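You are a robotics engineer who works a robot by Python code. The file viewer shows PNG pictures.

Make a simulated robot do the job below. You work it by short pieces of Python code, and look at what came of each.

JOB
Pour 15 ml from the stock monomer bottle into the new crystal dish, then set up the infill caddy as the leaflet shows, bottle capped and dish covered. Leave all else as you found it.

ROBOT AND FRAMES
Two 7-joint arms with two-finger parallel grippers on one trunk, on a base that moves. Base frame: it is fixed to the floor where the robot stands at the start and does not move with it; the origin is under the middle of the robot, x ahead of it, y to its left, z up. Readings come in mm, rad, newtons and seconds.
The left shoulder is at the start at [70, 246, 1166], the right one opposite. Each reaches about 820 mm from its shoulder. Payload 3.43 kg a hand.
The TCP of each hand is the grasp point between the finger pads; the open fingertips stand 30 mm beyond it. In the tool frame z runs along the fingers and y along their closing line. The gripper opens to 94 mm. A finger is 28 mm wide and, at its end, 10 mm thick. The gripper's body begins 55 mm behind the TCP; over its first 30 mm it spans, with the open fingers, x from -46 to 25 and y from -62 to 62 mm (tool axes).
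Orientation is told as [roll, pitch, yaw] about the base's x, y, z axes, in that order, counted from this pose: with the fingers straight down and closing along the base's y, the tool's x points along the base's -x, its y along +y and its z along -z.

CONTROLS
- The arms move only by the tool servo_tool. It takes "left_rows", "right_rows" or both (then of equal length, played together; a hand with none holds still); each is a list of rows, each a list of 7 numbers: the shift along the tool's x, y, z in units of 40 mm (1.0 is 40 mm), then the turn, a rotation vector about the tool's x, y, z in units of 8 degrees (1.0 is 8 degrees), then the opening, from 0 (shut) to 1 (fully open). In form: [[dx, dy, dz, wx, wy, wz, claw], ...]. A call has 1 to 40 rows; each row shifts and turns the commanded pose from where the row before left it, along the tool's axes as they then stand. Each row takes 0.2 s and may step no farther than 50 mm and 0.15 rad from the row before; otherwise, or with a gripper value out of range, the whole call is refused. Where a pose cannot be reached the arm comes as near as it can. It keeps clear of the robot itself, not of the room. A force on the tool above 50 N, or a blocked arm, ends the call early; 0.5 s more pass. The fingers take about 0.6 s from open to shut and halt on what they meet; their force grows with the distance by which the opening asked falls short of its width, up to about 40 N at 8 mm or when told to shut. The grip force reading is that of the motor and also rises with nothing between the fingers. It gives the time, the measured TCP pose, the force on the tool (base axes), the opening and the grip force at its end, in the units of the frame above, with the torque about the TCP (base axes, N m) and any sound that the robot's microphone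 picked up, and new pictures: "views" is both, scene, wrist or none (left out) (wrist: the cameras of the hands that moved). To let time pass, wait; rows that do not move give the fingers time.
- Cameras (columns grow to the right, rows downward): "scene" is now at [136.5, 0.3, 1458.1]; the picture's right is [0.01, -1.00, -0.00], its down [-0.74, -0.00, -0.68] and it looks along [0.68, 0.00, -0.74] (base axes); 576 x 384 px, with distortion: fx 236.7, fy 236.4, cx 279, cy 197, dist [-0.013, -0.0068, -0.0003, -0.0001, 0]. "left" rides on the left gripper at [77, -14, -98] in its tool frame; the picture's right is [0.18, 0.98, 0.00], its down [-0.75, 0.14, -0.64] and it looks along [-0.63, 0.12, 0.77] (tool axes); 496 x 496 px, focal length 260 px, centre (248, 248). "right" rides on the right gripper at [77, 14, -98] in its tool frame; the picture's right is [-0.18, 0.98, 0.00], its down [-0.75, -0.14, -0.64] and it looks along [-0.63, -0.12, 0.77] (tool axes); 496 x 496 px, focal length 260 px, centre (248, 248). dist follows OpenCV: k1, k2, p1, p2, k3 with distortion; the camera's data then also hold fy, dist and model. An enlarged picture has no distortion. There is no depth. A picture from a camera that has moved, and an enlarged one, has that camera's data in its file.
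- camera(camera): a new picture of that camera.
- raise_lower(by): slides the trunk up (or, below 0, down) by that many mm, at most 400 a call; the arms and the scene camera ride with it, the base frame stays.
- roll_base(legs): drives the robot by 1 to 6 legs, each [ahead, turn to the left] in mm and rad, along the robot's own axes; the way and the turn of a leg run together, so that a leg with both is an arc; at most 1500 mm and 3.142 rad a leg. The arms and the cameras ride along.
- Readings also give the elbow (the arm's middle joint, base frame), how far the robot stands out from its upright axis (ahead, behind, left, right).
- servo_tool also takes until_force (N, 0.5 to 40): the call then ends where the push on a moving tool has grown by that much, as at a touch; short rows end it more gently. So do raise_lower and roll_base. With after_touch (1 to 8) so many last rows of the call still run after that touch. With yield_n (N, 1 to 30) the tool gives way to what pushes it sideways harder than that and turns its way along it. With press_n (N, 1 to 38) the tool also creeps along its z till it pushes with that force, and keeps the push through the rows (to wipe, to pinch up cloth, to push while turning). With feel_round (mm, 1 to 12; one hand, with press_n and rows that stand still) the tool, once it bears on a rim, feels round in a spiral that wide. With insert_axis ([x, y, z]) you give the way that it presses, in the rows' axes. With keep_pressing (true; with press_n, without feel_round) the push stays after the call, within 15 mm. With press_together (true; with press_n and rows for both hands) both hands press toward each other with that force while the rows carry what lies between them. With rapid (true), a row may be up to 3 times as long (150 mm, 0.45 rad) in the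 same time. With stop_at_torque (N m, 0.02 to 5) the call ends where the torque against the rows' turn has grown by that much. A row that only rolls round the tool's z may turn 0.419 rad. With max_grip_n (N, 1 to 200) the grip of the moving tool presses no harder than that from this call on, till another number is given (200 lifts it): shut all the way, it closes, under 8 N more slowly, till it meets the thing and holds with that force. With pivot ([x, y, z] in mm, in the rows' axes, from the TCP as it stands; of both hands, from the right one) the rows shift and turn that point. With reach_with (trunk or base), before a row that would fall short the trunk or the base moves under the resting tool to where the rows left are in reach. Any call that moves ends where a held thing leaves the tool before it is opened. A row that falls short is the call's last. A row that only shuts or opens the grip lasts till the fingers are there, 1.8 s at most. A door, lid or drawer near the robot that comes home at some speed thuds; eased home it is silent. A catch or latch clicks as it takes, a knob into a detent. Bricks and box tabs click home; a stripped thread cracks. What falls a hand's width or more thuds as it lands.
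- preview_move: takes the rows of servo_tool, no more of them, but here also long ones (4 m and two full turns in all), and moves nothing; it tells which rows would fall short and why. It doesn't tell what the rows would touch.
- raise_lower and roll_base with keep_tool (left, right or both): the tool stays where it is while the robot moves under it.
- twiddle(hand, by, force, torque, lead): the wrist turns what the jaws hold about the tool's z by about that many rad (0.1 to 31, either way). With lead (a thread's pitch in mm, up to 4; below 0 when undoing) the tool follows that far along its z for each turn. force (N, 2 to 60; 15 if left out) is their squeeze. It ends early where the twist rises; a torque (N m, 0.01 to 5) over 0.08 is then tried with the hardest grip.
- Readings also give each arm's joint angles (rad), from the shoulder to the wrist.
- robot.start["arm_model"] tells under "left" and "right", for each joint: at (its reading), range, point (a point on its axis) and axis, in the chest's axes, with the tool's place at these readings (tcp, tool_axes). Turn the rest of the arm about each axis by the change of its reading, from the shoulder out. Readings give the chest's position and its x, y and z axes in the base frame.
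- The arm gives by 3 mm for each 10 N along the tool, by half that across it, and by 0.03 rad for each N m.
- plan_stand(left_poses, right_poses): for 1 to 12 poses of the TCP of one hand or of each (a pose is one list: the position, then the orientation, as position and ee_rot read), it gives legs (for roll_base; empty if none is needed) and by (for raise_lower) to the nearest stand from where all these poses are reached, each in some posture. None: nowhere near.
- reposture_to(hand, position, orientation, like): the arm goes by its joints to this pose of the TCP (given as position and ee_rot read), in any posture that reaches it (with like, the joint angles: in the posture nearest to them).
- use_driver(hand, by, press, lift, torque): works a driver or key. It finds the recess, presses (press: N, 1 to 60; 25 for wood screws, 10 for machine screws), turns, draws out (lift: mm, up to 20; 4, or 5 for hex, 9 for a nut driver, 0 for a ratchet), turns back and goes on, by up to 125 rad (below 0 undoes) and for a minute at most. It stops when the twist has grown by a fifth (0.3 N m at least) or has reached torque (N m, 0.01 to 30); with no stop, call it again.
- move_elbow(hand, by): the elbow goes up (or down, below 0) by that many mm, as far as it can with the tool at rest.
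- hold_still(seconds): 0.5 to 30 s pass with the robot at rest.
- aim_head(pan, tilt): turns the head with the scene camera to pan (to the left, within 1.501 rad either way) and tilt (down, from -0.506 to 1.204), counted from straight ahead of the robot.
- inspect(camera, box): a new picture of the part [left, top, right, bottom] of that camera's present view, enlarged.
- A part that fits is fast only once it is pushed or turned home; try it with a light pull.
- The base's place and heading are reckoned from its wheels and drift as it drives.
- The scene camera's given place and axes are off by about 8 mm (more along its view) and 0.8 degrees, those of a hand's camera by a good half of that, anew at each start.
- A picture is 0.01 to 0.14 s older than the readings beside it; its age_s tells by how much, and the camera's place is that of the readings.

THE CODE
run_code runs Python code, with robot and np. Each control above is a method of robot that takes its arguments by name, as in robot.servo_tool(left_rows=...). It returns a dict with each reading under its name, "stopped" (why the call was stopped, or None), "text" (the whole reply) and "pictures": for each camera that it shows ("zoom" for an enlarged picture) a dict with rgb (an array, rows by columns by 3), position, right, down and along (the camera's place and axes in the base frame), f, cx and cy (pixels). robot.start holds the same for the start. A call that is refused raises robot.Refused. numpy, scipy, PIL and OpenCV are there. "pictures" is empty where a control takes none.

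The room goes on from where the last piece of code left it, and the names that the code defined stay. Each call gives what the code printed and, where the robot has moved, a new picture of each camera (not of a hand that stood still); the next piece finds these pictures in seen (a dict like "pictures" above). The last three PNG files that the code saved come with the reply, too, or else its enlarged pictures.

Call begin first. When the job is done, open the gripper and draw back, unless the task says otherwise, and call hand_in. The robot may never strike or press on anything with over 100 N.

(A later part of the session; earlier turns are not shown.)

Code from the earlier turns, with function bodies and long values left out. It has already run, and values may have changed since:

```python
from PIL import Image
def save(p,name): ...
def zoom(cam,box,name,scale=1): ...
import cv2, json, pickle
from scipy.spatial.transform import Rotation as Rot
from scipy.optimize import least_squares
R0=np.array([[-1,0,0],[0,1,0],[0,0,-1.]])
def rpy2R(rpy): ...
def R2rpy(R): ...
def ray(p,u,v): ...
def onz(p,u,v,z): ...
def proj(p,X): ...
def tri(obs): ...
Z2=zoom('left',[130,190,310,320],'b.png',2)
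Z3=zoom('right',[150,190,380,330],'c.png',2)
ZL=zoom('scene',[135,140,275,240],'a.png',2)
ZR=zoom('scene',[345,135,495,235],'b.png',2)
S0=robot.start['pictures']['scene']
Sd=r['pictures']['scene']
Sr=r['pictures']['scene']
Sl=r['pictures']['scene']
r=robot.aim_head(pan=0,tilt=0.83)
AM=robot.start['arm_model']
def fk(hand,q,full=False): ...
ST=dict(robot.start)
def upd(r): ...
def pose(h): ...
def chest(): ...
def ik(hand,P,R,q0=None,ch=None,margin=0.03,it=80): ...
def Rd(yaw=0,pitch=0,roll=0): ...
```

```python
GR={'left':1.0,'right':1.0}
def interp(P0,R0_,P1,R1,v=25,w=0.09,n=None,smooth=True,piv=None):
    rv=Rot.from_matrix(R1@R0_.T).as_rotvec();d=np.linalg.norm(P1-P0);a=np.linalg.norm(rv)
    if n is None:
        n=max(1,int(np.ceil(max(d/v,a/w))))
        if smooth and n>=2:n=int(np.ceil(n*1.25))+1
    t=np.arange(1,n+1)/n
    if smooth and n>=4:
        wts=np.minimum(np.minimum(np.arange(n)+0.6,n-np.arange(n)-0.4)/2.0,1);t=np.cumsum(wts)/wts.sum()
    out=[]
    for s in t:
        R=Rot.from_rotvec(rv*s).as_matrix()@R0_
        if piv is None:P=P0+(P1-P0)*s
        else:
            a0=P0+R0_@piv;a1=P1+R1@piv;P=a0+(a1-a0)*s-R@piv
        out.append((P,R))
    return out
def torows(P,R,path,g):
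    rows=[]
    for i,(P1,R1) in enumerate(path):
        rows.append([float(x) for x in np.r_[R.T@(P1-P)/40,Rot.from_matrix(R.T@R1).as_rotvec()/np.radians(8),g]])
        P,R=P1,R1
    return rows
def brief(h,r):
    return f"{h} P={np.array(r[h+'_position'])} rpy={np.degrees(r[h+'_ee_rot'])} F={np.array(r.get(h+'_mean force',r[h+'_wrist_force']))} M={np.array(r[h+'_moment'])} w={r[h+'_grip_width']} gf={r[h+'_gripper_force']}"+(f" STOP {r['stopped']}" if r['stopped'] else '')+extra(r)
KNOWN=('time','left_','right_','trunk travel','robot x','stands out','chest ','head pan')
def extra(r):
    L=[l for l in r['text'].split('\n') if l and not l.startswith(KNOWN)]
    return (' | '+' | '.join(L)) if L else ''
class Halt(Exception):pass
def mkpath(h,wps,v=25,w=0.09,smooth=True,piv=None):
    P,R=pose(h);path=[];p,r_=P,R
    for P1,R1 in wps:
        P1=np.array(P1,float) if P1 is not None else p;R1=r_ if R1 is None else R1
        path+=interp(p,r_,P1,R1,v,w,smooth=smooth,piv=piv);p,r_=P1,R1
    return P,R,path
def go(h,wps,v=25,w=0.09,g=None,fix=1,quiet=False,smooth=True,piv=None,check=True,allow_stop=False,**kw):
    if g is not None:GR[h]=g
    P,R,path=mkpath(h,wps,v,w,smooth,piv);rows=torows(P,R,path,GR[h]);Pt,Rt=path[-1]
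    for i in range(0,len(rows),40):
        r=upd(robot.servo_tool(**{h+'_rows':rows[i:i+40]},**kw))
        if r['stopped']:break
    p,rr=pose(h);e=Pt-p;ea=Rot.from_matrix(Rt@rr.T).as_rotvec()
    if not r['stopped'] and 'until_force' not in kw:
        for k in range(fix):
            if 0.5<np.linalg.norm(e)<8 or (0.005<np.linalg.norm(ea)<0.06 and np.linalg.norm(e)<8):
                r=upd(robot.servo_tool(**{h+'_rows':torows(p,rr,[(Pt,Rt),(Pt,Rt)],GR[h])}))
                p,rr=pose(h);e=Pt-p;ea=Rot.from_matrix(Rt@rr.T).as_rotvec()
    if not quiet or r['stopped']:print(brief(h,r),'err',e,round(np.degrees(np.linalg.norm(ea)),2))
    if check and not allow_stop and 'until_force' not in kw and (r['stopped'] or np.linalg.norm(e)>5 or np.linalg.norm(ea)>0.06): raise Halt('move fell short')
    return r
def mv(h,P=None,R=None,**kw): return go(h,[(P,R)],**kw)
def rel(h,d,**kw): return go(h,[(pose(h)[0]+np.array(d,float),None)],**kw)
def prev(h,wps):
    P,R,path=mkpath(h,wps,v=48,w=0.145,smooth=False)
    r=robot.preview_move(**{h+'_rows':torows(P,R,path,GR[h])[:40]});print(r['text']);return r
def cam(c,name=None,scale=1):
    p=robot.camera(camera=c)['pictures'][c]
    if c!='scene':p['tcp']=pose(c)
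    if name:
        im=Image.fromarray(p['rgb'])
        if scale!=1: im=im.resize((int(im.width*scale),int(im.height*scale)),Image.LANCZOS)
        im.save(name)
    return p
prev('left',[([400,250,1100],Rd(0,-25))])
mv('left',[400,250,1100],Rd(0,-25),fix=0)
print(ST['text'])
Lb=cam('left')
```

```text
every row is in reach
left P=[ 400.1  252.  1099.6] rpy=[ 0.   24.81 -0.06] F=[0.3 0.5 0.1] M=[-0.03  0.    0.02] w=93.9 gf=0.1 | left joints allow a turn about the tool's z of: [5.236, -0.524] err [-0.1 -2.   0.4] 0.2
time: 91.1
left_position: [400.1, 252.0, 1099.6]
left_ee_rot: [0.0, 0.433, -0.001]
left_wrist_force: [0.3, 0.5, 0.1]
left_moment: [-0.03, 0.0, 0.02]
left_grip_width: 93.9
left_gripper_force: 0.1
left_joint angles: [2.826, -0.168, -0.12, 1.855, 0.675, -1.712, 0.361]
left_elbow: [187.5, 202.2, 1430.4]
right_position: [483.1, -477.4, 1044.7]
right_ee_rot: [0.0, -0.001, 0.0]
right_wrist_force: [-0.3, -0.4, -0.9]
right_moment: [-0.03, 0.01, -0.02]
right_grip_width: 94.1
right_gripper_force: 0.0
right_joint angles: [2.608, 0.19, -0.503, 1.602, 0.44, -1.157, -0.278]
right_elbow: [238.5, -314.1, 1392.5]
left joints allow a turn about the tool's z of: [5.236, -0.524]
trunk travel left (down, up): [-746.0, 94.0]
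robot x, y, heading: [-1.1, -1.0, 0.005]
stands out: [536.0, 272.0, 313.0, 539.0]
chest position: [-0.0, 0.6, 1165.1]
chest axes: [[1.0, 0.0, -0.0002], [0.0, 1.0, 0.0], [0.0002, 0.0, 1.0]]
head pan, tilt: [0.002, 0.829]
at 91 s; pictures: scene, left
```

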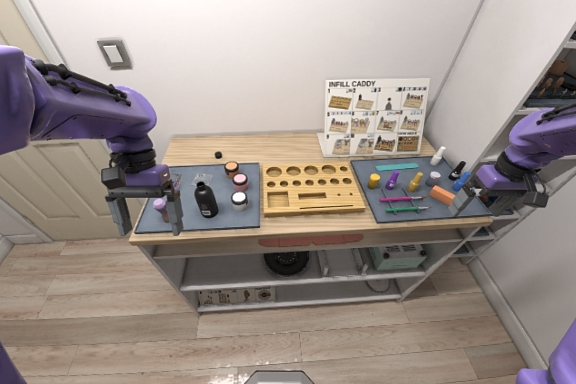

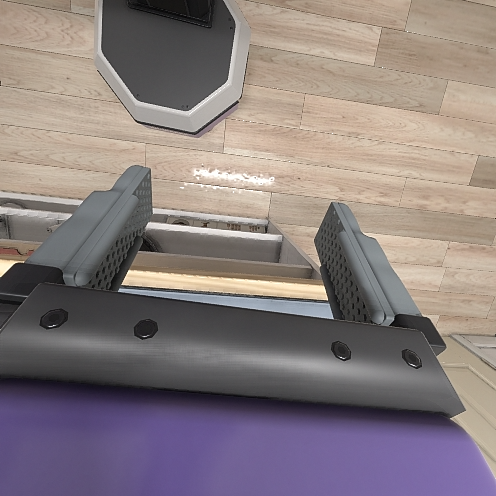

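```python
print('base',tri([(S0,256,371),(Lb,137,121)]),tri([(S0,303,371),(Lb,137,121)]),tri([(S0,256,371),(Lb,192,131)]))
print('foot L',onz(S0,198,313,0),onz(Lb,268,219,0),'foot R',onz(S0,401,303,0))
print('shelf',[onz(S0,*uv,0) for uv in[(452,257),(470,257)]])
print('top',[onz(S0,*uv,828) for uv in [(131,236),(493,217)]])
for bx,by in((260,-90),(280,-90)):
  for cz in (1165,1080):
    ch=(np.array([bx,by,cz]),Rot.from_euler('z',0.067).as_matrix())
    print(bx,cz,[round(ik(h,P,Rd(*a),ch=ch)[1]) for h,P,a in [('left',[920,215,860],(0,0)),('left',[820,10,1000],(0,0)),('left',[830,-150,890],(0,0)),('left',[830,-150,890],(-35,25)),('left',[835,-250,900],(-40,45)),('right',[870,-650,900],(0,0)),('right',[870,-650,900],(-20,25)),('right',[760,30,910],(0,0)),('right',[760,30,910],(20,25)),('left',[610,365,880],(0,0))]])
```

```text
base (array([257.28,  50.71, 596.43]), array([37.61, 37.61])) (array([252.74, -91.35, 247.26]), array([11.16, 11.16])) (array([252.  ,  98.54, 282.83]), array([6.26, 6.26]))
foot L [557.77 471.29   0.  ] [531.92 457.61   0.  ] foot R [ 618.24 -723.61   -0.  ]
shelf [array([  920.56, -1178.23,     0.  ]), array([  919.9 , -1304.21,     0.  ])]
top [array([543.9 , 469.28, 828.  ]), array([ 624.65, -724.81,  828.  ])]
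260 1165 [0, 0, 0, 0, 0, 0, 0, 0, 0, 0]
260 1080 [0, 0, 0, 0, 0, 0, 0, 0, 0, 0]
280 1165 [0, 0, 0, 0, 0, 0, 0, 0, 0, 0]
280 1080 [0, 0, 0, 0, 0, 0, 0, 0, 0, 0]
at 91 s; pictures: none, as the robot has not moved
```

```python
mv('left',[380,280,1100],Rd(0,0),fix=0)
mv('right',[380,-320,1100],Rd(0,0),fix=0)
r=upd(robot.roll_base(legs=[[0,-0.335],[275,0],[0,0.397]]))
print(r['text'])
```

```text
left P=[ 379.3  278.8 1100.8] rpy=[-0.06  0.11  0.17] F=[-1.1  0.5 -0.1] M=[-0.04 -0.01  0.01] w=93.9 gf=0.0 | left joints allow a turn about the tool's z of: [5.236, -1.571] err [ 0.7  1.2 -0.8] 0.21
right P=[ 378.8 -320.1 1101. ] rpy=[-0.11 -0.17  0.  ] F=[-1.2  0.1 -0.5] M=[-0.02  0.01  0.01] w=94.1 gf=0.1 | right joints allow a turn about the tool's z of: [1.571, -4.538] err [ 1.2  0.1 -1. ] 0.21
time: 104.2
left_position: [623.3, 210.5, 1099.8]
left_ee_rot: [-0.002, 0.005, 0.067]
left_wrist_force: [0.9, -0.6, 0.3]
left_moment: [-0.05, 0.0, 0.0]
left_grip_width: 93.9
left_gripper_force: 0.1
left_joint angles: [2.566, 1.262, 0.911, 2.21, -0.489, -2.042, 1.557]
left_elbow: [370.8, 430.5, 1251.0]
right_position: [661.1, -386.3, 1099.9]
right_ee_rot: [-0.001, 0.0, 0.064]
right_wrist_force: [0.2, 0.7, 0.0]
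right_moment: [0.02, 0.01, 0.01]
right_grip_width: 94.1
right_gripper_force: 0.0
right_joint angles: [2.634, 1.386, 0.853, 2.189, -0.478, -2.173, 1.525]
right_elbow: [419.0, -611.4, 1222.4]
trunk travel left (down, up): [-746.0, 94.0]
robot x, y, heading: [262.3, -94.3, 0.063]
stands out: [435.0, 272.0, 589.0, 598.0]
chest position: [262.9, -91.7, 1165.9]
chest axes: [[0.998, 0.0639, -0.0002], [-0.0639, 0.998, -0.0004], [0.0002, 0.0004, 1.0]]
head pan, tilt: [0.002, 0.829]
at 104 s; pictures: scene, right, left
```

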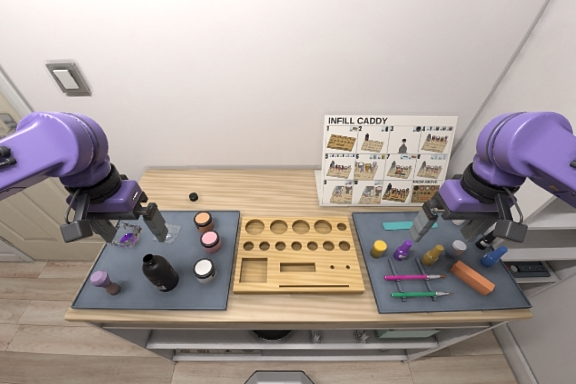

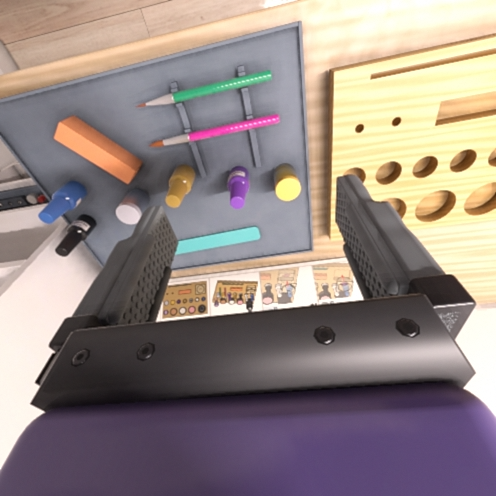

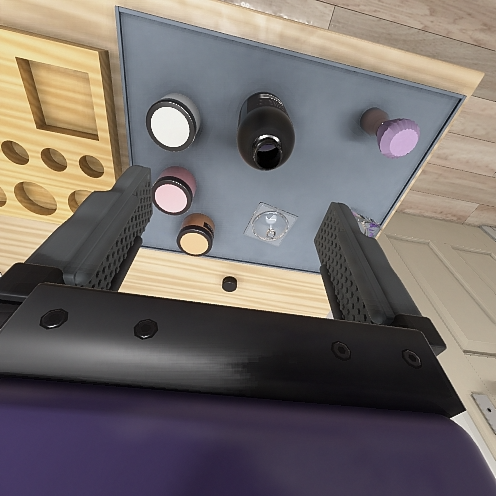

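```python
HD=3.65
CAL={'left':[],'right':[]}
def snap(h):
    p=cam(h);return p
mv('right',[600,-480,1100],Rd(HD,0),fix=0,quiet=True)
views=[([720,-60,1040],(HD,-10,0)),([700,-130,1010],(HD-30,-5,0)),([740,0,1060],(HD-55,-5,0)),([640,-100,1000],(HD,15,0)),([720,-150,1030],(HD+30,-10,-10)),([730,-40,1000],(HD-10,-20,-20))]
for P,a in views:
    q,e1,e2,el=ik('left',P,Rd(*a));print(round(e1,1),el)
for P,a in views:
    try: mv('left',P,Rd(*a),fix=0)
    except Halt as e: print(e)
    robot.hold_still(seconds=0.5);CAL['left'].append(snap('left'))
def sheet(ps,name,cols=3,s=1):
    ims=[p['rgb'] if isinstance(p,dict) else p for p in ps]
    H=max(i.shape[0] for i in ims);W=max(i.shape[1] for i in ims);rows=(len(ims)+cols-1)//cols
    out=np.zeros((rows*H,cols*W,3),np.uint8)
    for k,i in enumerate(ims):out[k//cols*H:k//cols*H+i.shape[0],k%cols*W:k%cols*W+i.shape[1]]=i
    im=Image.fromarray(out)
    if s!=1:im=im.resize((int(im.width*s),int(im.height*s)),Image.LANCZOS)
    im.save(name)
sheet(CAL['left'],'a.png')
```

```text
0.0 [ 568.26  212.16 1302.7 ]
0.0 [ 584.94  161.63 1279.69]
0.0 [ 560.01  260.83 1288.87]
0.0 [ 550.14  192.62 1337.06]
0.0 [ 573.11  179.44 1302.77]
0.0 [ 577.93  259.37 1245.35]
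left P=[ 721.1  -59.4 1039.2] rpy=[-0.11 10.03  3.84] F=[-0.1  0.2  0.8] M=[ 0.02  0.01 -0.01] w=93.9 gf=0.1 | left joints allow a turn about the tool's z of: [5.411, -2.094] err [-1.1 -0.6  0.8] 0.24
left P=[ 698.6 -129.9 1011.5] rpy=[ -0.11   5.16 -26.47] F=[ 1.   0.  -0.1] M=[-0.04  0.    0.02] w=93.9 gf=0.0 | left joints allow a turn about the tool's z of: [5.061, -2.269] err [ 1.4 -0.1 -1.5] 0.22
left P=[ 740.2    0.4 1061.4] rpy=[  0.29   4.81 -51.51] F=[ 0.9  0.4 -0.3] M=[-0.01 -0.01 -0.01] w=93.9 gf=0.2 | left joints allow a turn about the tool's z of: [4.538, -3.142] err [-0.2 -0.4 -1.4] 0.39
left P=[641.4 -99.8 997.3] rpy=[  0.06 -15.01   3.95] F=[-0.2 -0.2 -0.4] M=[0. 0. 0.] w=93.9 gf=0.0 | left joints allow a turn about the tool's z of: [5.76, -1.571] err [-1.4 -0.2  2.7] 0.32
left P=[ 718.  -151.1 1030.6] rpy=[-10.14  10.26  33.23] F=[ 0.2  0.1 -1. ] M=[0.   0.   0.02] w=93.9 gf=0.1 | left joints allow a turn about the tool's z of: [5.934, -1.571] err [ 2.   1.1 -0.6] 0.49
left P=[ 729.9  -40.  1001.8] rpy=[-19.71  19.88  -6.02] F=[-0.4 -0.8 -0.2] M=[ 0.   -0.04  0.  ] w=93.9 gf=0.0 | left joints allow a turn about the tool's z of: [5.236, -2.443] err [ 0.1  0.  -1.8] 0.38
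at 126 s; pictures: scene, right, left, a.png
```

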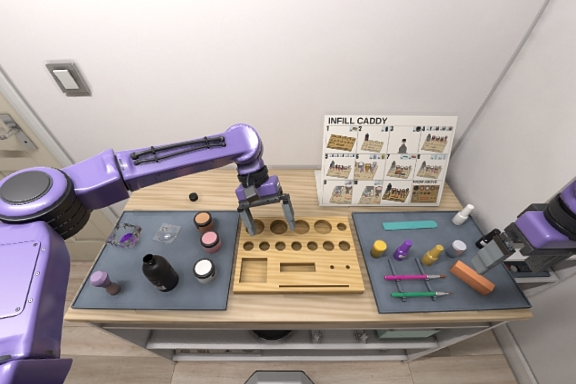

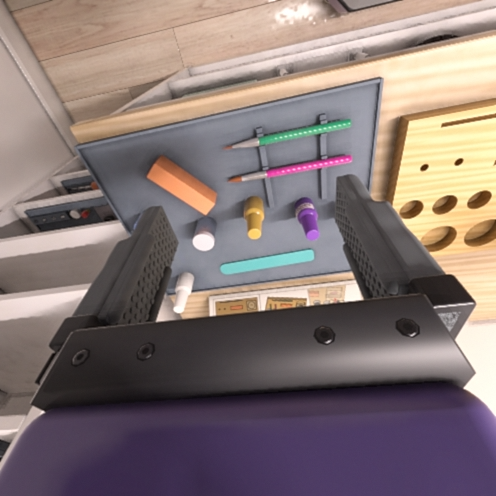

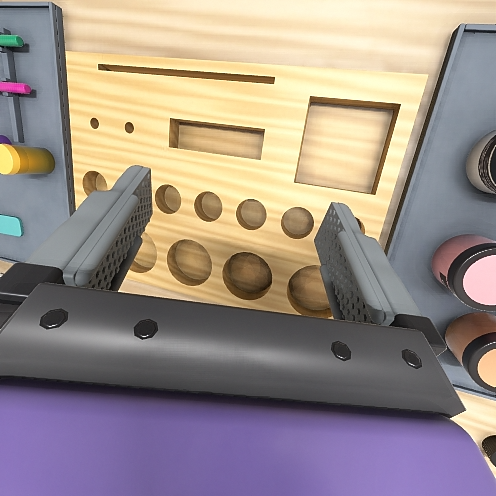

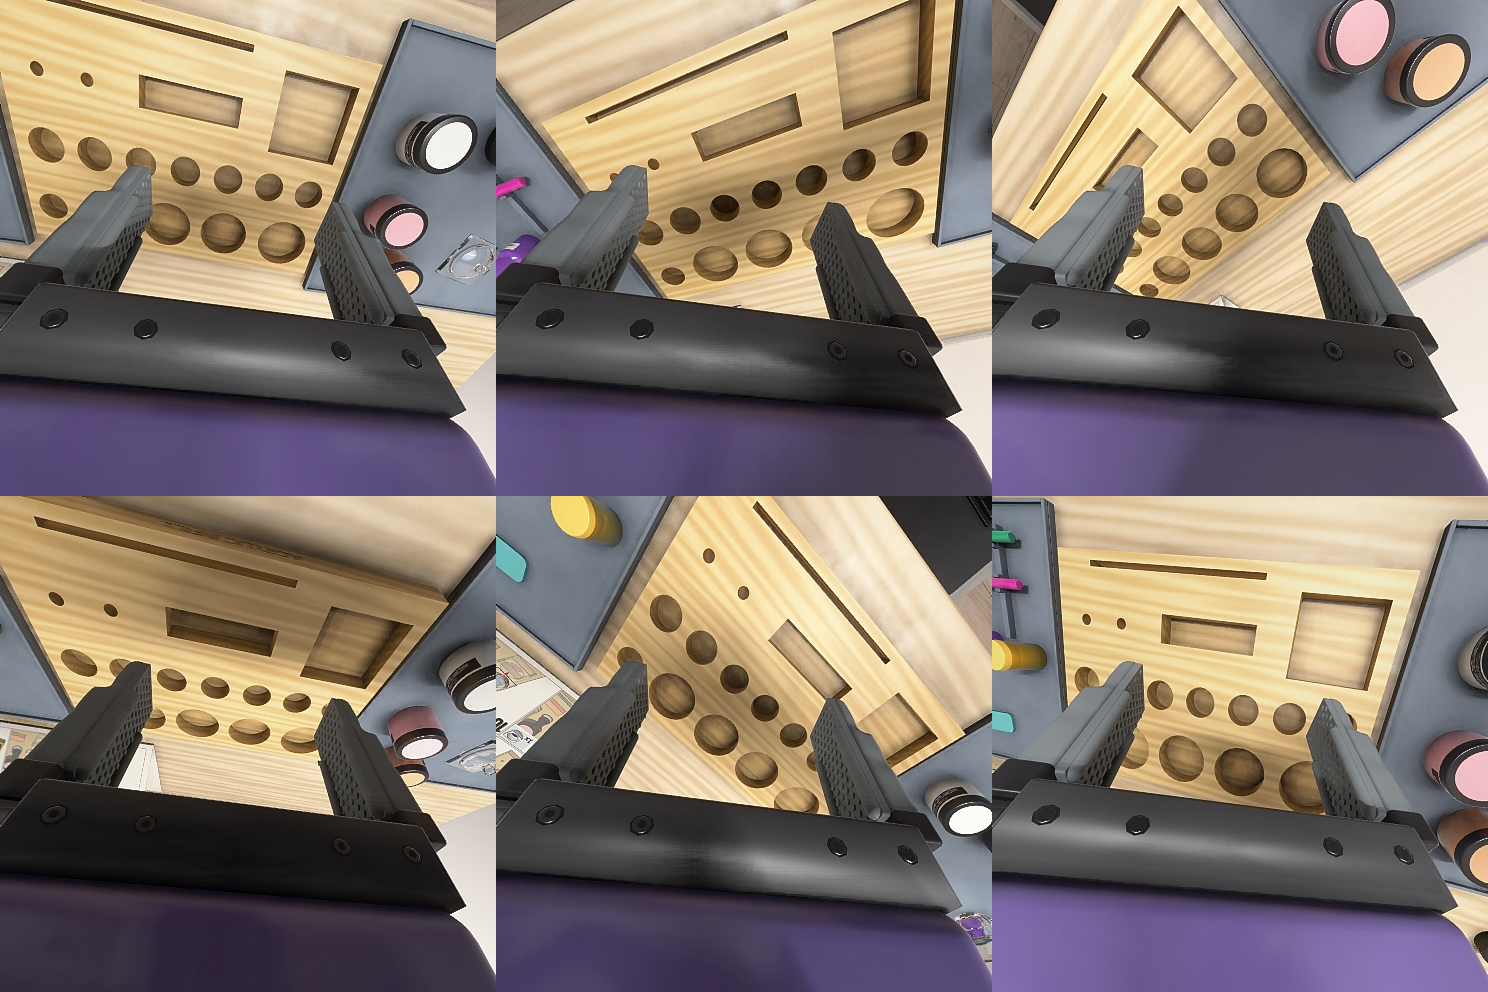

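```python
for P,a in [([720,-100,1130],(HD,-15,0)),([740,-90,1080],(HD-90,-10,0)),([640,-60,1080],(HD-20,10,-15))]:
    try: mv('left',P,Rd(*a),fix=0,quiet=True)
    except Halt as e: print(e)
    robot.hold_still(seconds=0.5);CAL['left'].append(snap('left'))
mv('left',[600,280,1100],Rd(HD,0),fix=0)
views=[([720,-170,1040],(HD,-10,0)),([710,-100,1010],(HD+30,-5,0)),([740,-220,1060],(HD+55,-5,0)),([640,-130,1000],(HD,15,0)),([720,-80,1030],(HD-30,-10,10)),([730,-190,1000],(HD+10,-20,20)),([720,-130,1130],(HD,-15,0)),([740,-140,1080],(HD+90,-10,0)),([640,-170,1080],(HD+20,10,15))]
for P,a in views:
    try: mv('right',P,Rd(*a),fix=0,quiet=True)
    except Halt as e: print(e)
    robot.hold_still(seconds=0.5);CAL['right'].append(snap('right'))
mv('right',[600,-480,1100],Rd(HD,0),fix=0)
sheet(CAL['right'],'a.png')
def zm(c,box,name=None,scale=2):
    p=robot.inspect(camera=c,box=[int(round(b)) for b in box])['pictures']['zoom'];p['cam']=c
    if c!='scene':p['tcp']=pose(c)
    if name:
        im=Image.fromarray(p['rgb']);im.resize((int(im.width*scale),int(im.height*scale)),Image.LANCZOS).save(name)
    return p
ZC=zm('scene',[228,208,369,302],'b.png')
print(ST['chest position'],ZC['position'])
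```

```text
left P=[ 600.4  279.7 1100.4] rpy=[0.17 0.46 3.44] F=[-0.6  0.4  0.3] M=[ 0.01  0.01 -0.02] w=93.9 gf=0.0 | left joints allow a turn about the tool's z of: [4.538, -1.222] err [-0.4  0.3 -0.4] 0.53
right P=[ 602.7 -481.1 1098.1] rpy=[ 0.11 -0.11  3.84] F=[ 0.3 -0.4  0.1] M=[0.03 0.02 0.02] w=94.1 gf=0.1 | right joints allow a turn about the tool's z of: [1.92, -4.712] err [-2.7  1.1  1.9] 0.25
[262.6, -92.2, 1169.1] [ 398.2  -83.3 1461.8]
at 182 s; pictures: scene, left, a.png, b.png
```

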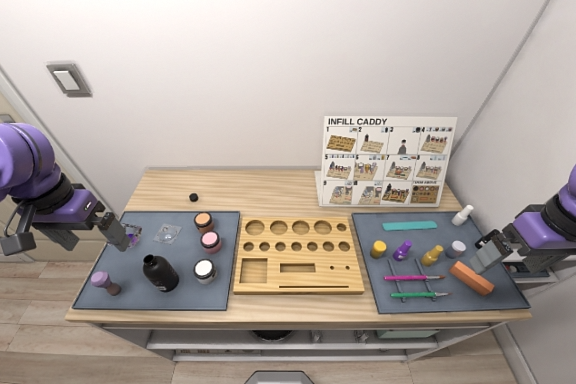

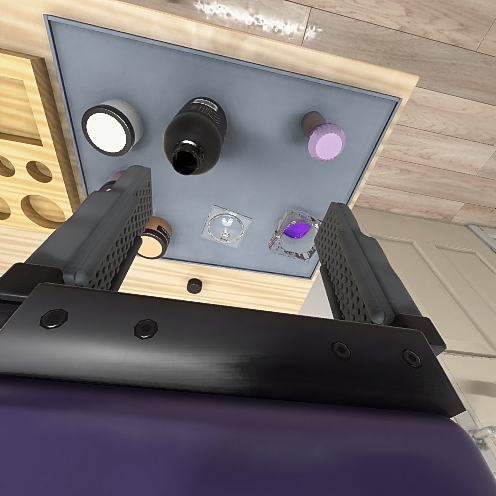

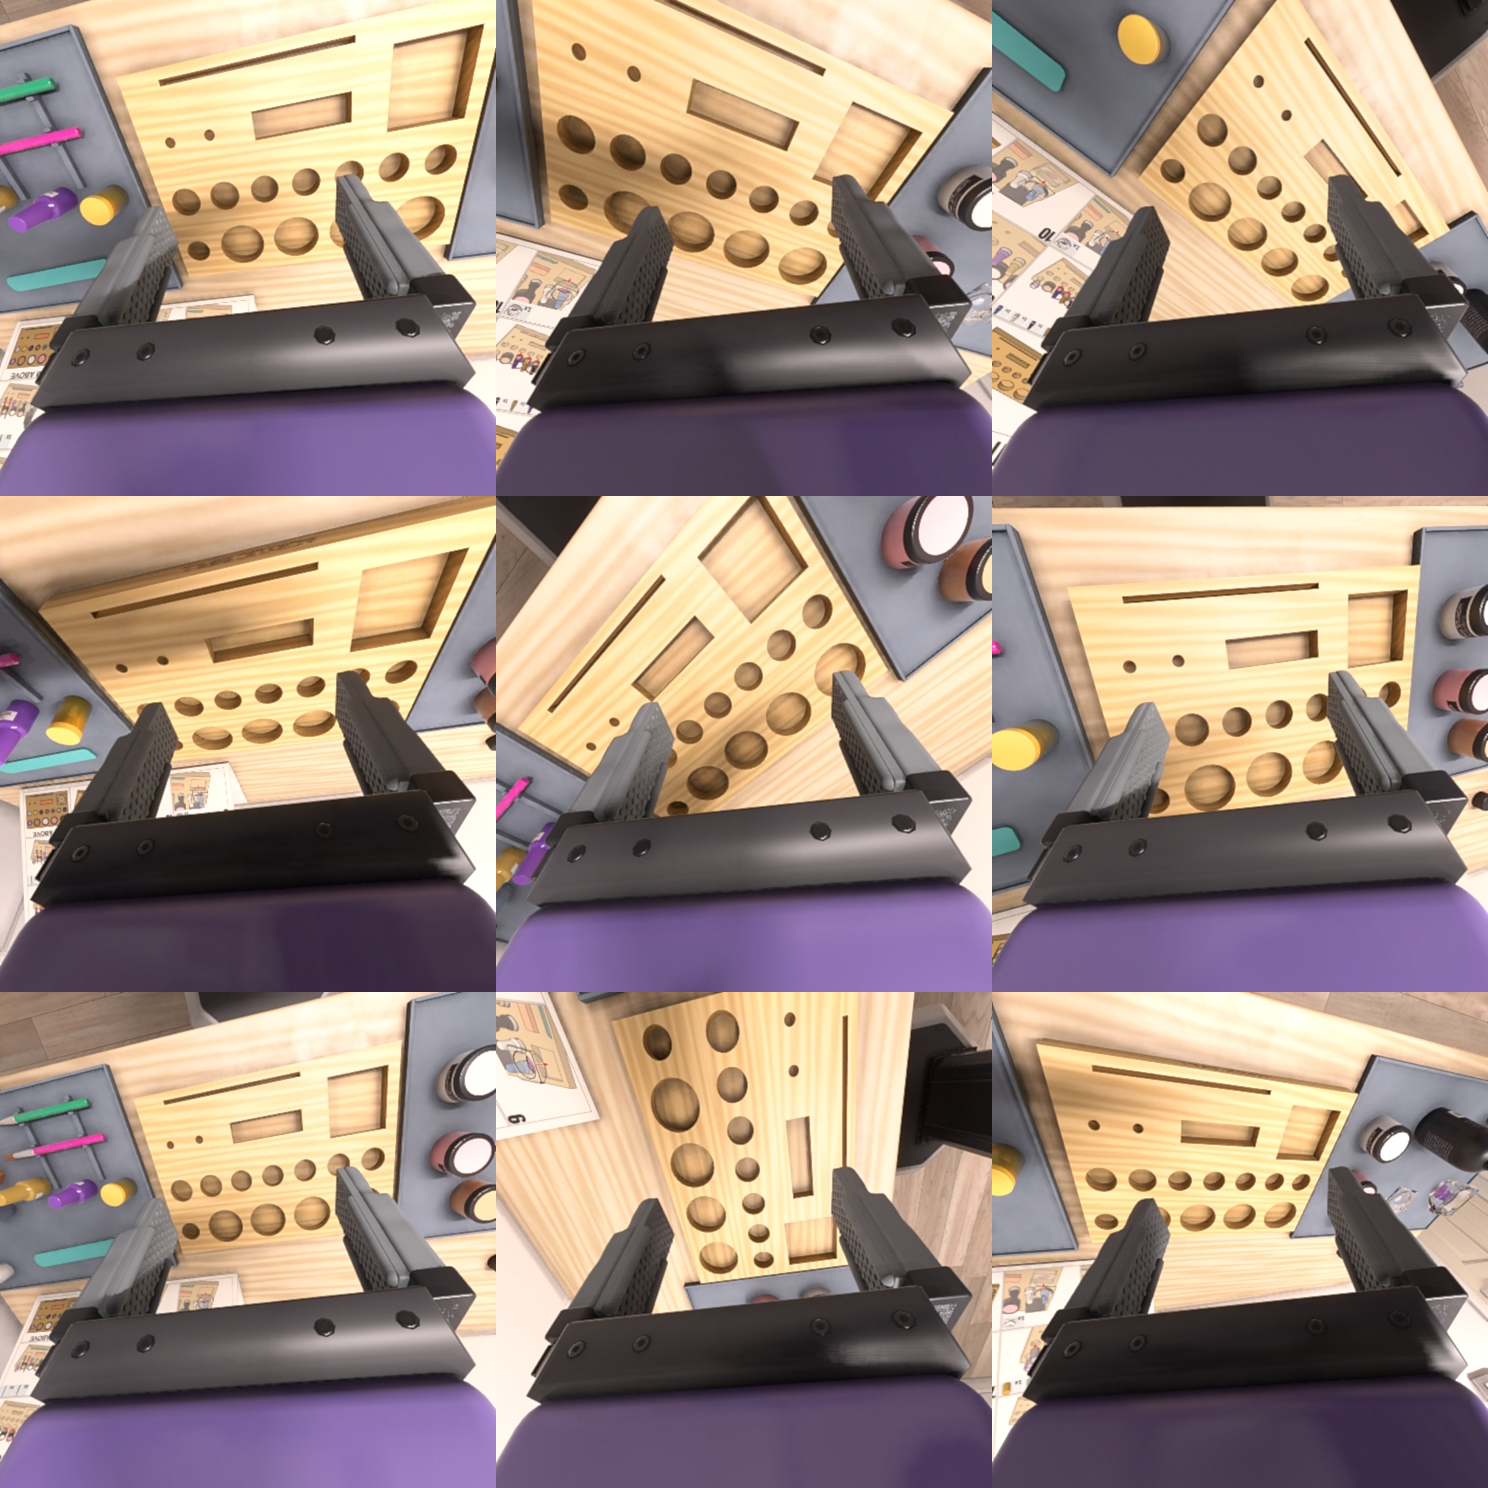

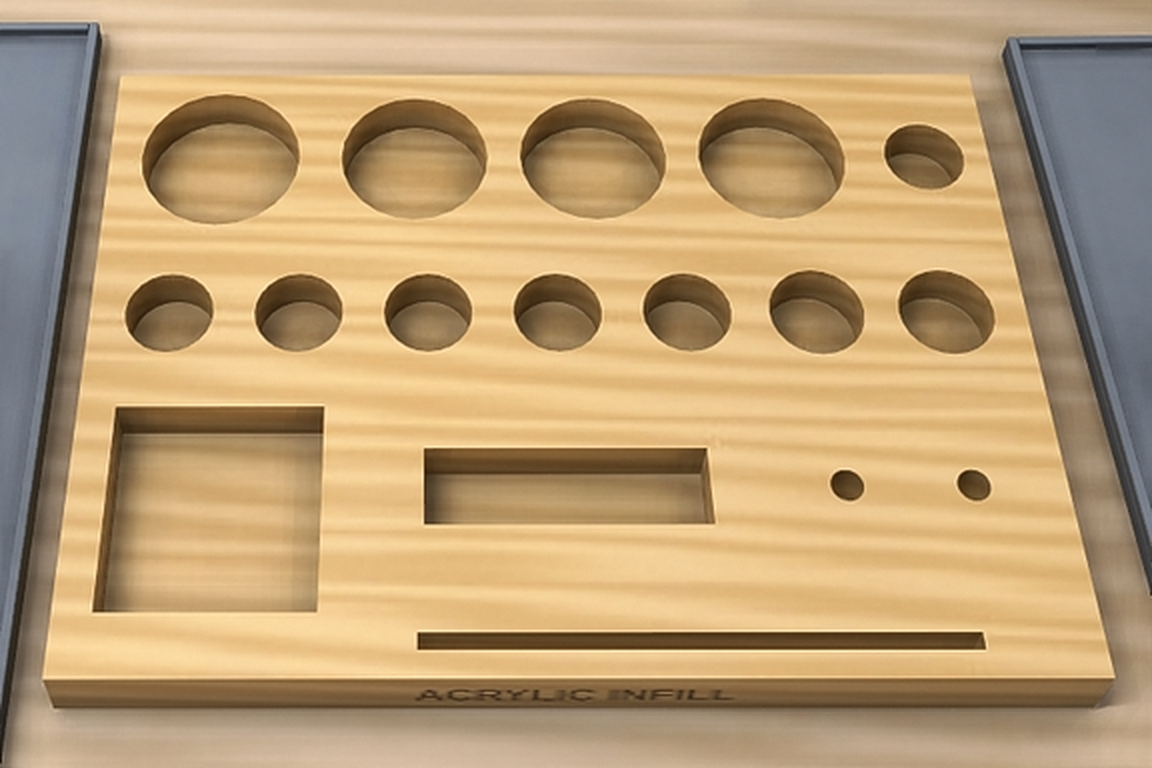

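```python
from scipy.ndimage import map_coordinates, gaussian_filter
L0=CAL['left'][0];Rr0=CAL['right'][0]
for o in ([(L0,286,71),(CAL['left'][3],333,608-496),(CAL['left'][1],833-496,32)],[(L0,36,68),(CAL['left'][3],56,598-496),(CAL['left'][4],709-496,555-496)],[(Rr0,170,142),(CAL['right'][3],122,668-496),(CAL['right'][1],578-496,51)]):print(tri(o))
for z in(850,858,866):print(onz(ZC,317/2,611/2,z),onz(ZC,974/2,485/2,z))
```

```text
(array([631.89, -38.59, 860.35]), array([0.98, 0.37, 0.77]))
(array([ 689.39, -261.33,  854.08]), array([2.15, 0.53, 2.39]))
(array([ 690.71, -252.72,  858.37]), array([0.21, 0.49, 0.53]))
[647.76 -34.86 850.  ] [ 705.42 -252.91  850.  ]
[644.49 -35.49 858.  ] [ 701.4  -250.69  858.  ]
[641.23 -36.12 866.  ] [ 697.38 -248.47  866.  ]
at 182 s; pictures: none, as the robot has not moved
```

```python
CAMS={'left':np.zeros(6),'right':np.zeros(6),'scene':np.zeros(6)}
def camR(p): 
    R=np.array([p['right'],p['down'],p['along']]).T;U,_,Vt=np.linalg.svd(R);return U@Vt
def corr(p,c=None,x=None,extra=None):
    """apply mount correction (translation in mm and rotvec in rad, in base-camera axes)"""
    c=c or p['cam'];x=CAMS[c] if x is None else x
    B=p.get('B');B=camR(p) if B is None else B
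    dR=B@Rot.from_rotvec(x[3:6]).as_matrix()@B.T
    pos=np.array(p['position'])+B@x[:3];R=dR@camR(p)
    if extra is not None:
        E=Rot.from_rotvec(extra[3:]).as_matrix();c0=p['tcp'][0] if 'tcp' in p else pos
        pos=c0+E@(pos-c0)+extra[:3];R=E@R
    q=dict(p);q.update(position=pos,right=R[:,0],down=R[:,1],along=R[:,2]);return q
for h in CAL:
    for p in CAL[h]:p['cam']=h
print(camR(ZC),camR(cam('scene')))
# caddy frame: a forward, b left
cy0=np.radians(3.9);co=onz(ZC,580/2,350/2,858)
def c2w(ab,cp,z=0):
    ab=np.atleast_2d(ab);c,s=np.cos(cp[3]),np.sin(cp[3])
    return np.stack([cp[0]+c*ab[:,0]-s*ab[:,1],cp[1]+s*ab[:,0]+c*ab[:,1],np.full(len(ab),cp[2])+z],1)
def w2c(X,cp):
    c,s=np.cos(cp[3]),np.sin(cp[3]);d=np.array(X)[:2]-cp[:2];return np.array([c*d[0]+s*d[1],-s*d[0]+c*d[1]])
CP=np.r_[co,cy0]
def zc(u,v):return w2c(onz(ZC,u/2,v/2,858),CP)
circ0={'bottle':(221,159,78),'pink':(415,159,72),'whitejar':(593,159,72),'tan':(772,158,72),'duster':(924,157,39),'blue':(169,313,44),'white':(299,313,43),'black':(428,313,43),'gold':(557,313,43),'purple':(687,312,44),'goldcyl':(817,312,47),'silvercyl':(946,312,47),'pinkbrush':(847,485,17),'greenbrush':(974,485,17)}
CIR={k:np.r_[zc(u,v),np.linalg.norm(zc(u+r,v)-zc(u,v))] for k,(u,v,r) in circ0.items()}
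REC={}
for k,(p1,p2) in {'dish':((116,407),(317,611)),'block':((424,449),(715,523)),'file':((417,632),(986,650))}.items():
    a,b=zc(*p1),zc(*p2);REC[k]=np.r_[(a+b)/2,np.abs(a-b)/2]
MASK={}
m=np.zeros((496,496),np.uint8);cv2.fillPoly(m,[np.array([(0,262),(25,258),(90,186),(112,184),(128,160),(156,162),(158,222),(128,286),(328,312),(308,240),(326,196),(352,200),(384,238),(448,325),(475,410),(496,460),(496,496),(0,496)])],1);MASK['left']=m
m=np.zeros((496,496),np.uint8);cv2.fillPoly(m,[np.array([(0,450),(25,400),(45,325),(112,240),(142,203),(168,200),(184,240),(164,316),(358,294),(330,222),(330,170),(360,170),(374,194),(392,198),(450,270),(482,295),(482,385),(496,400),(496,496),(0,496)])],1);MASK['right']=m
def samples(CIR,REC):
    pts=[];nrm=[];ids=[]
    for k,(a,b,r) in CIR.items():
        t=np.arange(24)/24*2*np.pi;n=np.stack([np.cos(t),np.sin(t)],1);pts.append(np.array([a,b])+r*n);nrm.append(n)
    for k,(a,b,ha,hb) in REC.items():
        for sg in(-1,1):
            t=np.linspace(-.85,.85,12);pts.append(np.stack([a+sg*ha+0*t,b+hb*t],1));nrm.append(np.tile([sg,0.],(12,1)))
            t=np.linspace(-.7,.7,8 if k!='file' else 3)*(1 if k!='file' else .4);pts.append(np.stack([a+ha*t,b+sg*hb+0*t],1));nrm.append(np.tile([0.,sg],(len(t),1)))
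    return np.vstack(pts),np.vstack(nrm)
def edges(p,q,X,N,rng,mask=None,sign=1,thr=5,sig=0.7,chan=None):
    uv=proj(q,X);uv2=proj(q,X+N*0.2);T=np.cross(N,[0,0,1.]);tv=proj(q,X+T*0.2)-uv
    n=np.stack([-tv[:,1],tv[:,0]],1);n/=np.linalg.norm(n,axis=1)[:,None];n*=np.sign(((uv2-uv)*n).sum(1))[:,None]
    g=gaussian_filter(p['rgb'].astype(float)@np.array(chan or [.4,.45,.15]),sig);H,W=g.shape
    s=np.arange(-rng-1,rng+1.01,.25);S=uv[:,None,:]+s[None,:,None]*n[:,None,:]
    I=map_coordinates(g,[S[...,1]-PO,S[...,0]-PO],order=3,mode='nearest');G=(I[:,4:]-I[:,:-4])*sign;ss=s[2:-2]
    k=G.argmax(1);ok=(k>0)&(k<len(ss)-1);kk=np.clip(k,1,len(ss)-2);i=np.arange(len(k))
    a,b,c=G[i,kk-1],G[i,kk],G[i,kk+1];off=ss[kk]+.25*.5*(a-c)/np.minimum(a-2*b+c,-1e-6)
    ok&=(b>thr)&(uv[:,0]>rng+2)&(uv[:,0]<W-rng-3)&(uv[:,1]>rng+2)&(uv[:,1]<H-rng-3)
    if mask is not None:
        md=cv2.dilate(mask,np.ones((2*int(rng)+1,)*2,np.uint8));ok&=md[np.clip(uv[:,1].astype(int),0,H-1),np.clip(uv[:,0].astype(int),0,W-1)]==0
    return ok,uv+off[:,None]*n,n
PO=0.5
def fitpose(p,ex,rngs,cp=None):
    cp=CP if cp is None else cp
    ab,n2=samples(CIR,REC);X=c2w(ab,cp);N=c2w(ab+n2,cp)-X
    for rng in rngs:
        ok,e,n=edges(p,corr(p,extra=ex),X,N,rng,MASK.get(p['cam']) if abs(p['f']-260.2)<1 else None)
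        f=lambda x:np.r_[((proj(corr(p,extra=x),X[ok])-e[ok])*n[ok]).sum(1),x[:3]/20,x[3:]/.05]
        s=least_squares(f,ex,loss='cauchy',f_scale=max(.4,rng/4),x_scale=[1,1,1,.003,.003,.003]);ex=s.x
    return ex,ok,e,n,np.median(np.abs(s.fun))
ALL=CAL['left']+CAL['right']+[ZC];EX=[];OBS=[]
for p in ALL:
    ex,ok,e,n,m=fitpose(p,np.zeros(6),[12,9,6,4,2.5]);EX.append(ex);OBS.append((ok,e,n));print(p['cam'],ex[:3],np.degrees(ex[3:]),ok.sum(),round(m,2))
```

```text
[[ 0.06 -0.74  0.67]
 [-1.   -0.05  0.04]
 [-0.   -0.68 -0.74]] [[ 0.06 -0.74  0.67]
 [-1.   -0.05  0.04]
 [-0.   -0.68 -0.74]]
left [11.94  6.44 -7.12] [-0.39  0.    0.69] 387 0.17
left [14.49  6.48 -6.15] [-0.39  0.11  0.66] 371 0.17
left [14.18  1.11 -8.48] [-0.53  0.06  0.63] 306 0.14
left [14.71  7.04 -4.27] [-0.6  -0.07  0.41] 347 0.15
left [ 9.43  8.35 -6.75] [-0.4   0.33  0.65] 334 0.15
left [10.58  4.62 -9.3 ] [-0.24  0.18  0.63] 315 0.2
left [12.26  6.81 -7.45] [-0.27  0.34  0.7 ] 378 0.13
left [13.74  1.68 -8.51] [-0.54  0.12  0.79] 415 0.17
left [15.46  3.61 -8.49] [-0.58  0.28  0.5 ] 421 0.15
right [ 8.93  3.34 -3.39] [-0.68 -0.1   0.17] 394 0.25
right [ 9.72  1.32 -4.08] [-0.4  -0.29  0.17] 382 0.18
right [ 9.77  2.84 -3.74] [-0.07 -0.31  0.27] 347 0.21
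right [11.66  2.06 -4.25] [-0.66 -0.18 -0.17] 342 0.28
right [ 9.45  3.95 -3.7 ] [-0.78  0.16  0.03] 349 0.14
right [ 9.16  3.55 -2.72] [-0.5  -0.21  0.22] 312 0.23
right [10.11  3.98 -4.5 ] [-0.69 -0.13  0.15] 391 0.19
right [11.12  2.14 -4.31] [ 0.22 -0.23  0.29] 427 0.2
right [10.55  3.02 -3.41] [-0.36 -0.31 -0.21] 410 0.29
scene [4.32 2.5  1.8 ] [-0.19  0.39 -0.07] 446 0.25
at 182 s; pictures: none, as the robot has not moved
```

```python
ck=list(CIR);rk=list(REC)
def pack():return np.r_[CP,np.concatenate([CIR[k] for k in ck]),np.concatenate([REC[k] for k in rk]),CAMS['left'],CAMS['right'],CAMS['scene'],np.zeros(6*(len(ALL)-1))]
def unpack(x):
    cp=x[:4];i=4;C={};Rr={}
    for k in ck:C[k]=x[i:i+3];i+=3
    for k in rk:Rr[k]=x[i:i+4];i+=4
    cm={}
    for k in('left','right','scene'):cm[k]=x[i:i+6];i+=6
    return cp,C,Rr,cm,np.vstack([x[i:].reshape(-1,6),np.zeros(6)])
x0=pack();mean0=np.mean([CIR[k][:2] for k in ck],0)
def res(x):
    cp,C,Rr,cm,ex=unpack(x);ab,_=samples(C,Rr);X=c2w(ab,cp);out=[]
    for p,(ok,e,n),xx in zip(ALL,OBS,ex):
        q=corr(p,x=cm[p['cam']],extra=xx);out.append(((proj(q,X[ok])-e[ok])*n[ok]).sum(1)/0.3)
    return np.concatenate(out),np.r_[(ex[:,:3]/.15).ravel(),(ex[:,3:]/.0006).ravel(),(np.mean([C[k][:2] for k in ck],0)-mean0)*10,np.concatenate([np.r_[cm[k][:3]/5,cm[k][3:]/.01] for k in cm])]
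def F(x):
    a,b=res(x);return np.r_[np.sign(a)*np.sqrt(2*np.log1p(a*a/2)),b]
xs=np.ones(len(x0));xs[3]=.003
xs[-6*(len(ALL)+2):]=np.tile([1,1,1,.003,.003,.003],len(ALL)+2)
x=x0
for it in range(2):
    s=least_squares(F,x,x_scale=xs,max_nfev=25);x=s.x
    CP,CIR,REC,CAMS,ex=unpack(x.copy())
    ab,n2=samples(CIR,REC);X=c2w(ab,CP);N=c2w(ab+n2,CP)-X
    OBS=[edges(p,corr(p,extra=e_),X,N,2,MASK.get(p['cam'])) for p,e_ in zip(ALL,ex)]
print(CP,np.degrees(CP[3]),np.median(np.abs(res(x)[0]))*.3)
for k in CAMS:print(k,CAMS[k][:3],np.degrees(CAMS[k][3:]))
for k in CIR:print(k,CIR[k],c2w(CIR[k][:2],CP)[0])
for k in REC:print(k,REC[k],c2w(REC[k][:2],CP)[0])
print(np.c_[ex[:,:3],np.degrees(ex[:,3:])])
```

```text
[ 734.66 -120.77  857.41    0.07] 3.7297510449074807 0.11845454386937908
left [ 3.78 -0.14  3.74] [-0.05  0.19 -0.67]
right [ 0.01 -2.94 -0.81] [-0.45 -0.21 -0.33]
scene [  2.39   3.02 -15.31] [-0.19 -0.13  0.09]
bottle [ 82.77 134.35  30.31] [808.52  18.67 857.41]
pink [82.77 59.31 27.94] [813.4  -56.21 857.41]
whitejar [82.72 -9.71 27.93] [ 817.85 -125.08  857.41]
tan [ 82.75 -78.73  27.96] [ 822.36 -193.95  857.41]
duster [  82.79 -137.81   14.87] [ 826.24 -252.9   857.41]
blue [ 14.73 148.38  15.8 ] [739.71  28.26 857.41]
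white [ 14.73 101.31  15.78] [742.77 -18.72 857.41]
black [14.75 54.31 15.75] [745.85 -65.62 857.41]
gold [14.73  7.28 15.75] [ 748.89 -112.55  857.41]
purple [ 14.76 -39.74  15.74] [ 751.97 -159.47  857.41]
goldcyl [ 14.77 -86.75  16.98] [ 755.05 -206.38  857.41]
silvercyl [  14.74 -133.74   17.01] [ 758.08 -253.27  857.41]
pinkbrush [-52.25 -87.72   5.39] [ 688.23 -211.71  857.41]
greenbrush [ -52.27 -130.73    5.38] [ 691.01 -254.62  857.41]
dish [-59.26 127.3   36.41  36.49] [667.25   2.4  857.41]
block [-52.28   7.31  13.63  48.62] [ 682.02 -116.87  857.41]
file [-105.25  -32.68    2.68   90.85] [ 631.76 -160.23  857.41]
[[ 0.2  -0.19  0.1  -0.01 -0.03  0.01]
 [ 0.06  0.45 -0.    0.07 -0.01  0.03]
 [-0.09 -0.72 -0.38 -0.09  0.02 -0.01]
 [ 0.1  -0.2   0.55 -0.01 -0.08 -0.06]
 [-0.55  0.56  0.31  0.09  0.08 -0.01]
 [-0.05  0.33 -0.56  0.06 -0.01 -0.04]
 [-0.31 -0.23  0.69 -0.05  0.07 -0.01]
 [-0.12  0.07 -0.38 -0.02  0.03  0.07]
 [-0.25 -0.43 -0.39 -0.04  0.07 -0.05]
 [-0.24  0.03  0.07 -0.01  0.05  0.01]
 [ 0.01 -0.29 -0.4  -0.    0.04  0.02]
 [-0.15 -0.01  0.02  0.02  0.02  0.06]
 [ 0.57 -0.35 -0.69 -0.05  0.03 -0.08]
 [ 0.01  0.75  0.33  0.11  0.03 -0.03]
 [ 0.37  0.02  0.04  0.   -0.05  0.06]
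 [ 0.26  0.25  0.28  0.07 -0.07 -0.04]
 [ 0.43  0.23 -0.01  0.04 -0.09  0.04]
 [-0.24 -0.27  0.41  0.03 -0.   -0.09]
 [ 0.    0.    0.    0.    0.    0.  ]]
at 182 s; pictures: none, as the robot has not moved
```

```python
HD=np.degrees(CP[3])
def C(p):return corr(p)
CAMT={}
for h in CAL:
    p=CAL[h][0];P,R=p['tcp'];q=corr(p);CAMT[h]=(R.T@(q['position']-P),R.T@camR(q))
    print(h,CAMT[h])
def zat(c,X,half,name=None,scale=2):
    "zoom centred on world point X covering +-half mm"
    p=cam(c);p['cam']=c;q=corr(p);uv=proj(q,X)[0];d=(np.array(X)-q['position'])@q['along'];w=max(half*p['f']/d,(496/12 if c!='scene' else 32))
    H,W=p['rgb'].shape[:2];wx=w*(1.5 if c=='scene' else 1)
    u=np.clip(uv[0],wx,W-wx);v=np.clip(uv[1],w,H-w)
    return zm(c,[u-wx,v-w,u+wx,v+w],name,scale)
def lookpose(h,X,dist,R,off=(0,-0.33)):
    "TCP position so that X is at dist along the camera axis with normalised image offset off"
    t,Rc=CAMT[h];d=Rc@np.array([off[0],off[1],1.]);d/=np.linalg.norm(d)
    return np.array(X)-R@(t+d*dist)
print(onz(C(ZC),60/2,706/2,828))
D0=onz(corr(ZL,'scene'),300/2,345/2,845);print(D0)
DV=[]
for i,(a,dist) in enumerate([((HD,-20,0),260),((HD,12,0),270),((HD+60,5,0),280)]):
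    R=Rd(*a);P=lookpose('left',D0,dist,R);print(P)
    assert P[2]>965
    mv('left',P,R,fix=0)
    DV.append(zat('left',D0,55,'abc'[i]+'.png'))
```

```text
left (array([ 75.09,  -8.78, -95.26]), array([[ 0.2 , -0.75, -0.63],
       [ 0.98,  0.15,  0.12],
       [ 0.01, -0.64,  0.77]]))
right (array([ 79.73,  15.  , -96.02]), array([[-0.18, -0.75, -0.64],
       [ 0.98, -0.14, -0.12],
       [ 0.01, -0.65,  0.76]]))
[608.54  47.33 828.  ]
[749.84 416.61 845.  ]
[781.75 410.2  989.14]
left P=[781.9 412.2 990.3] rpy=[-0.34 19.48  3.95] F=[ 0.2  0.7 -0.8] M=[ 0.   -0.01 -0.02] w=93.9 gf=0.0 | left joints allow a turn about the tool's z of: [4.189, -2.269] err [-0.15 -2.   -1.16] 0.7
[695.32 403.9  992.21]
left P=[696.1 402.8 993.1] rpy=[  0.34 -11.69   3.32] F=[ 0.6  0.2 -0.1] M=[ 0.02 -0.01  0.02] w=93.9 gf=0.1 | left joints allow a turn about the tool's z of: [3.665, -2.094] err [-0.78  1.1  -0.89] 0.57
[ 740.34  375.21 1006.78]
left P=[ 739.   375.8 1004.8] rpy=[ 0.11 -5.1  63.94] F=[-0.5 -0.2  0.4] M=[0.01 0.02 0.01] w=93.9 gf=0.1 | left joints allow a turn about the tool's z of: [5.236, -0.873] err [ 1.34 -0.59  1.98] 0.27
at 192 s; pictures: scene, left, a.png, b.png, c.png
```

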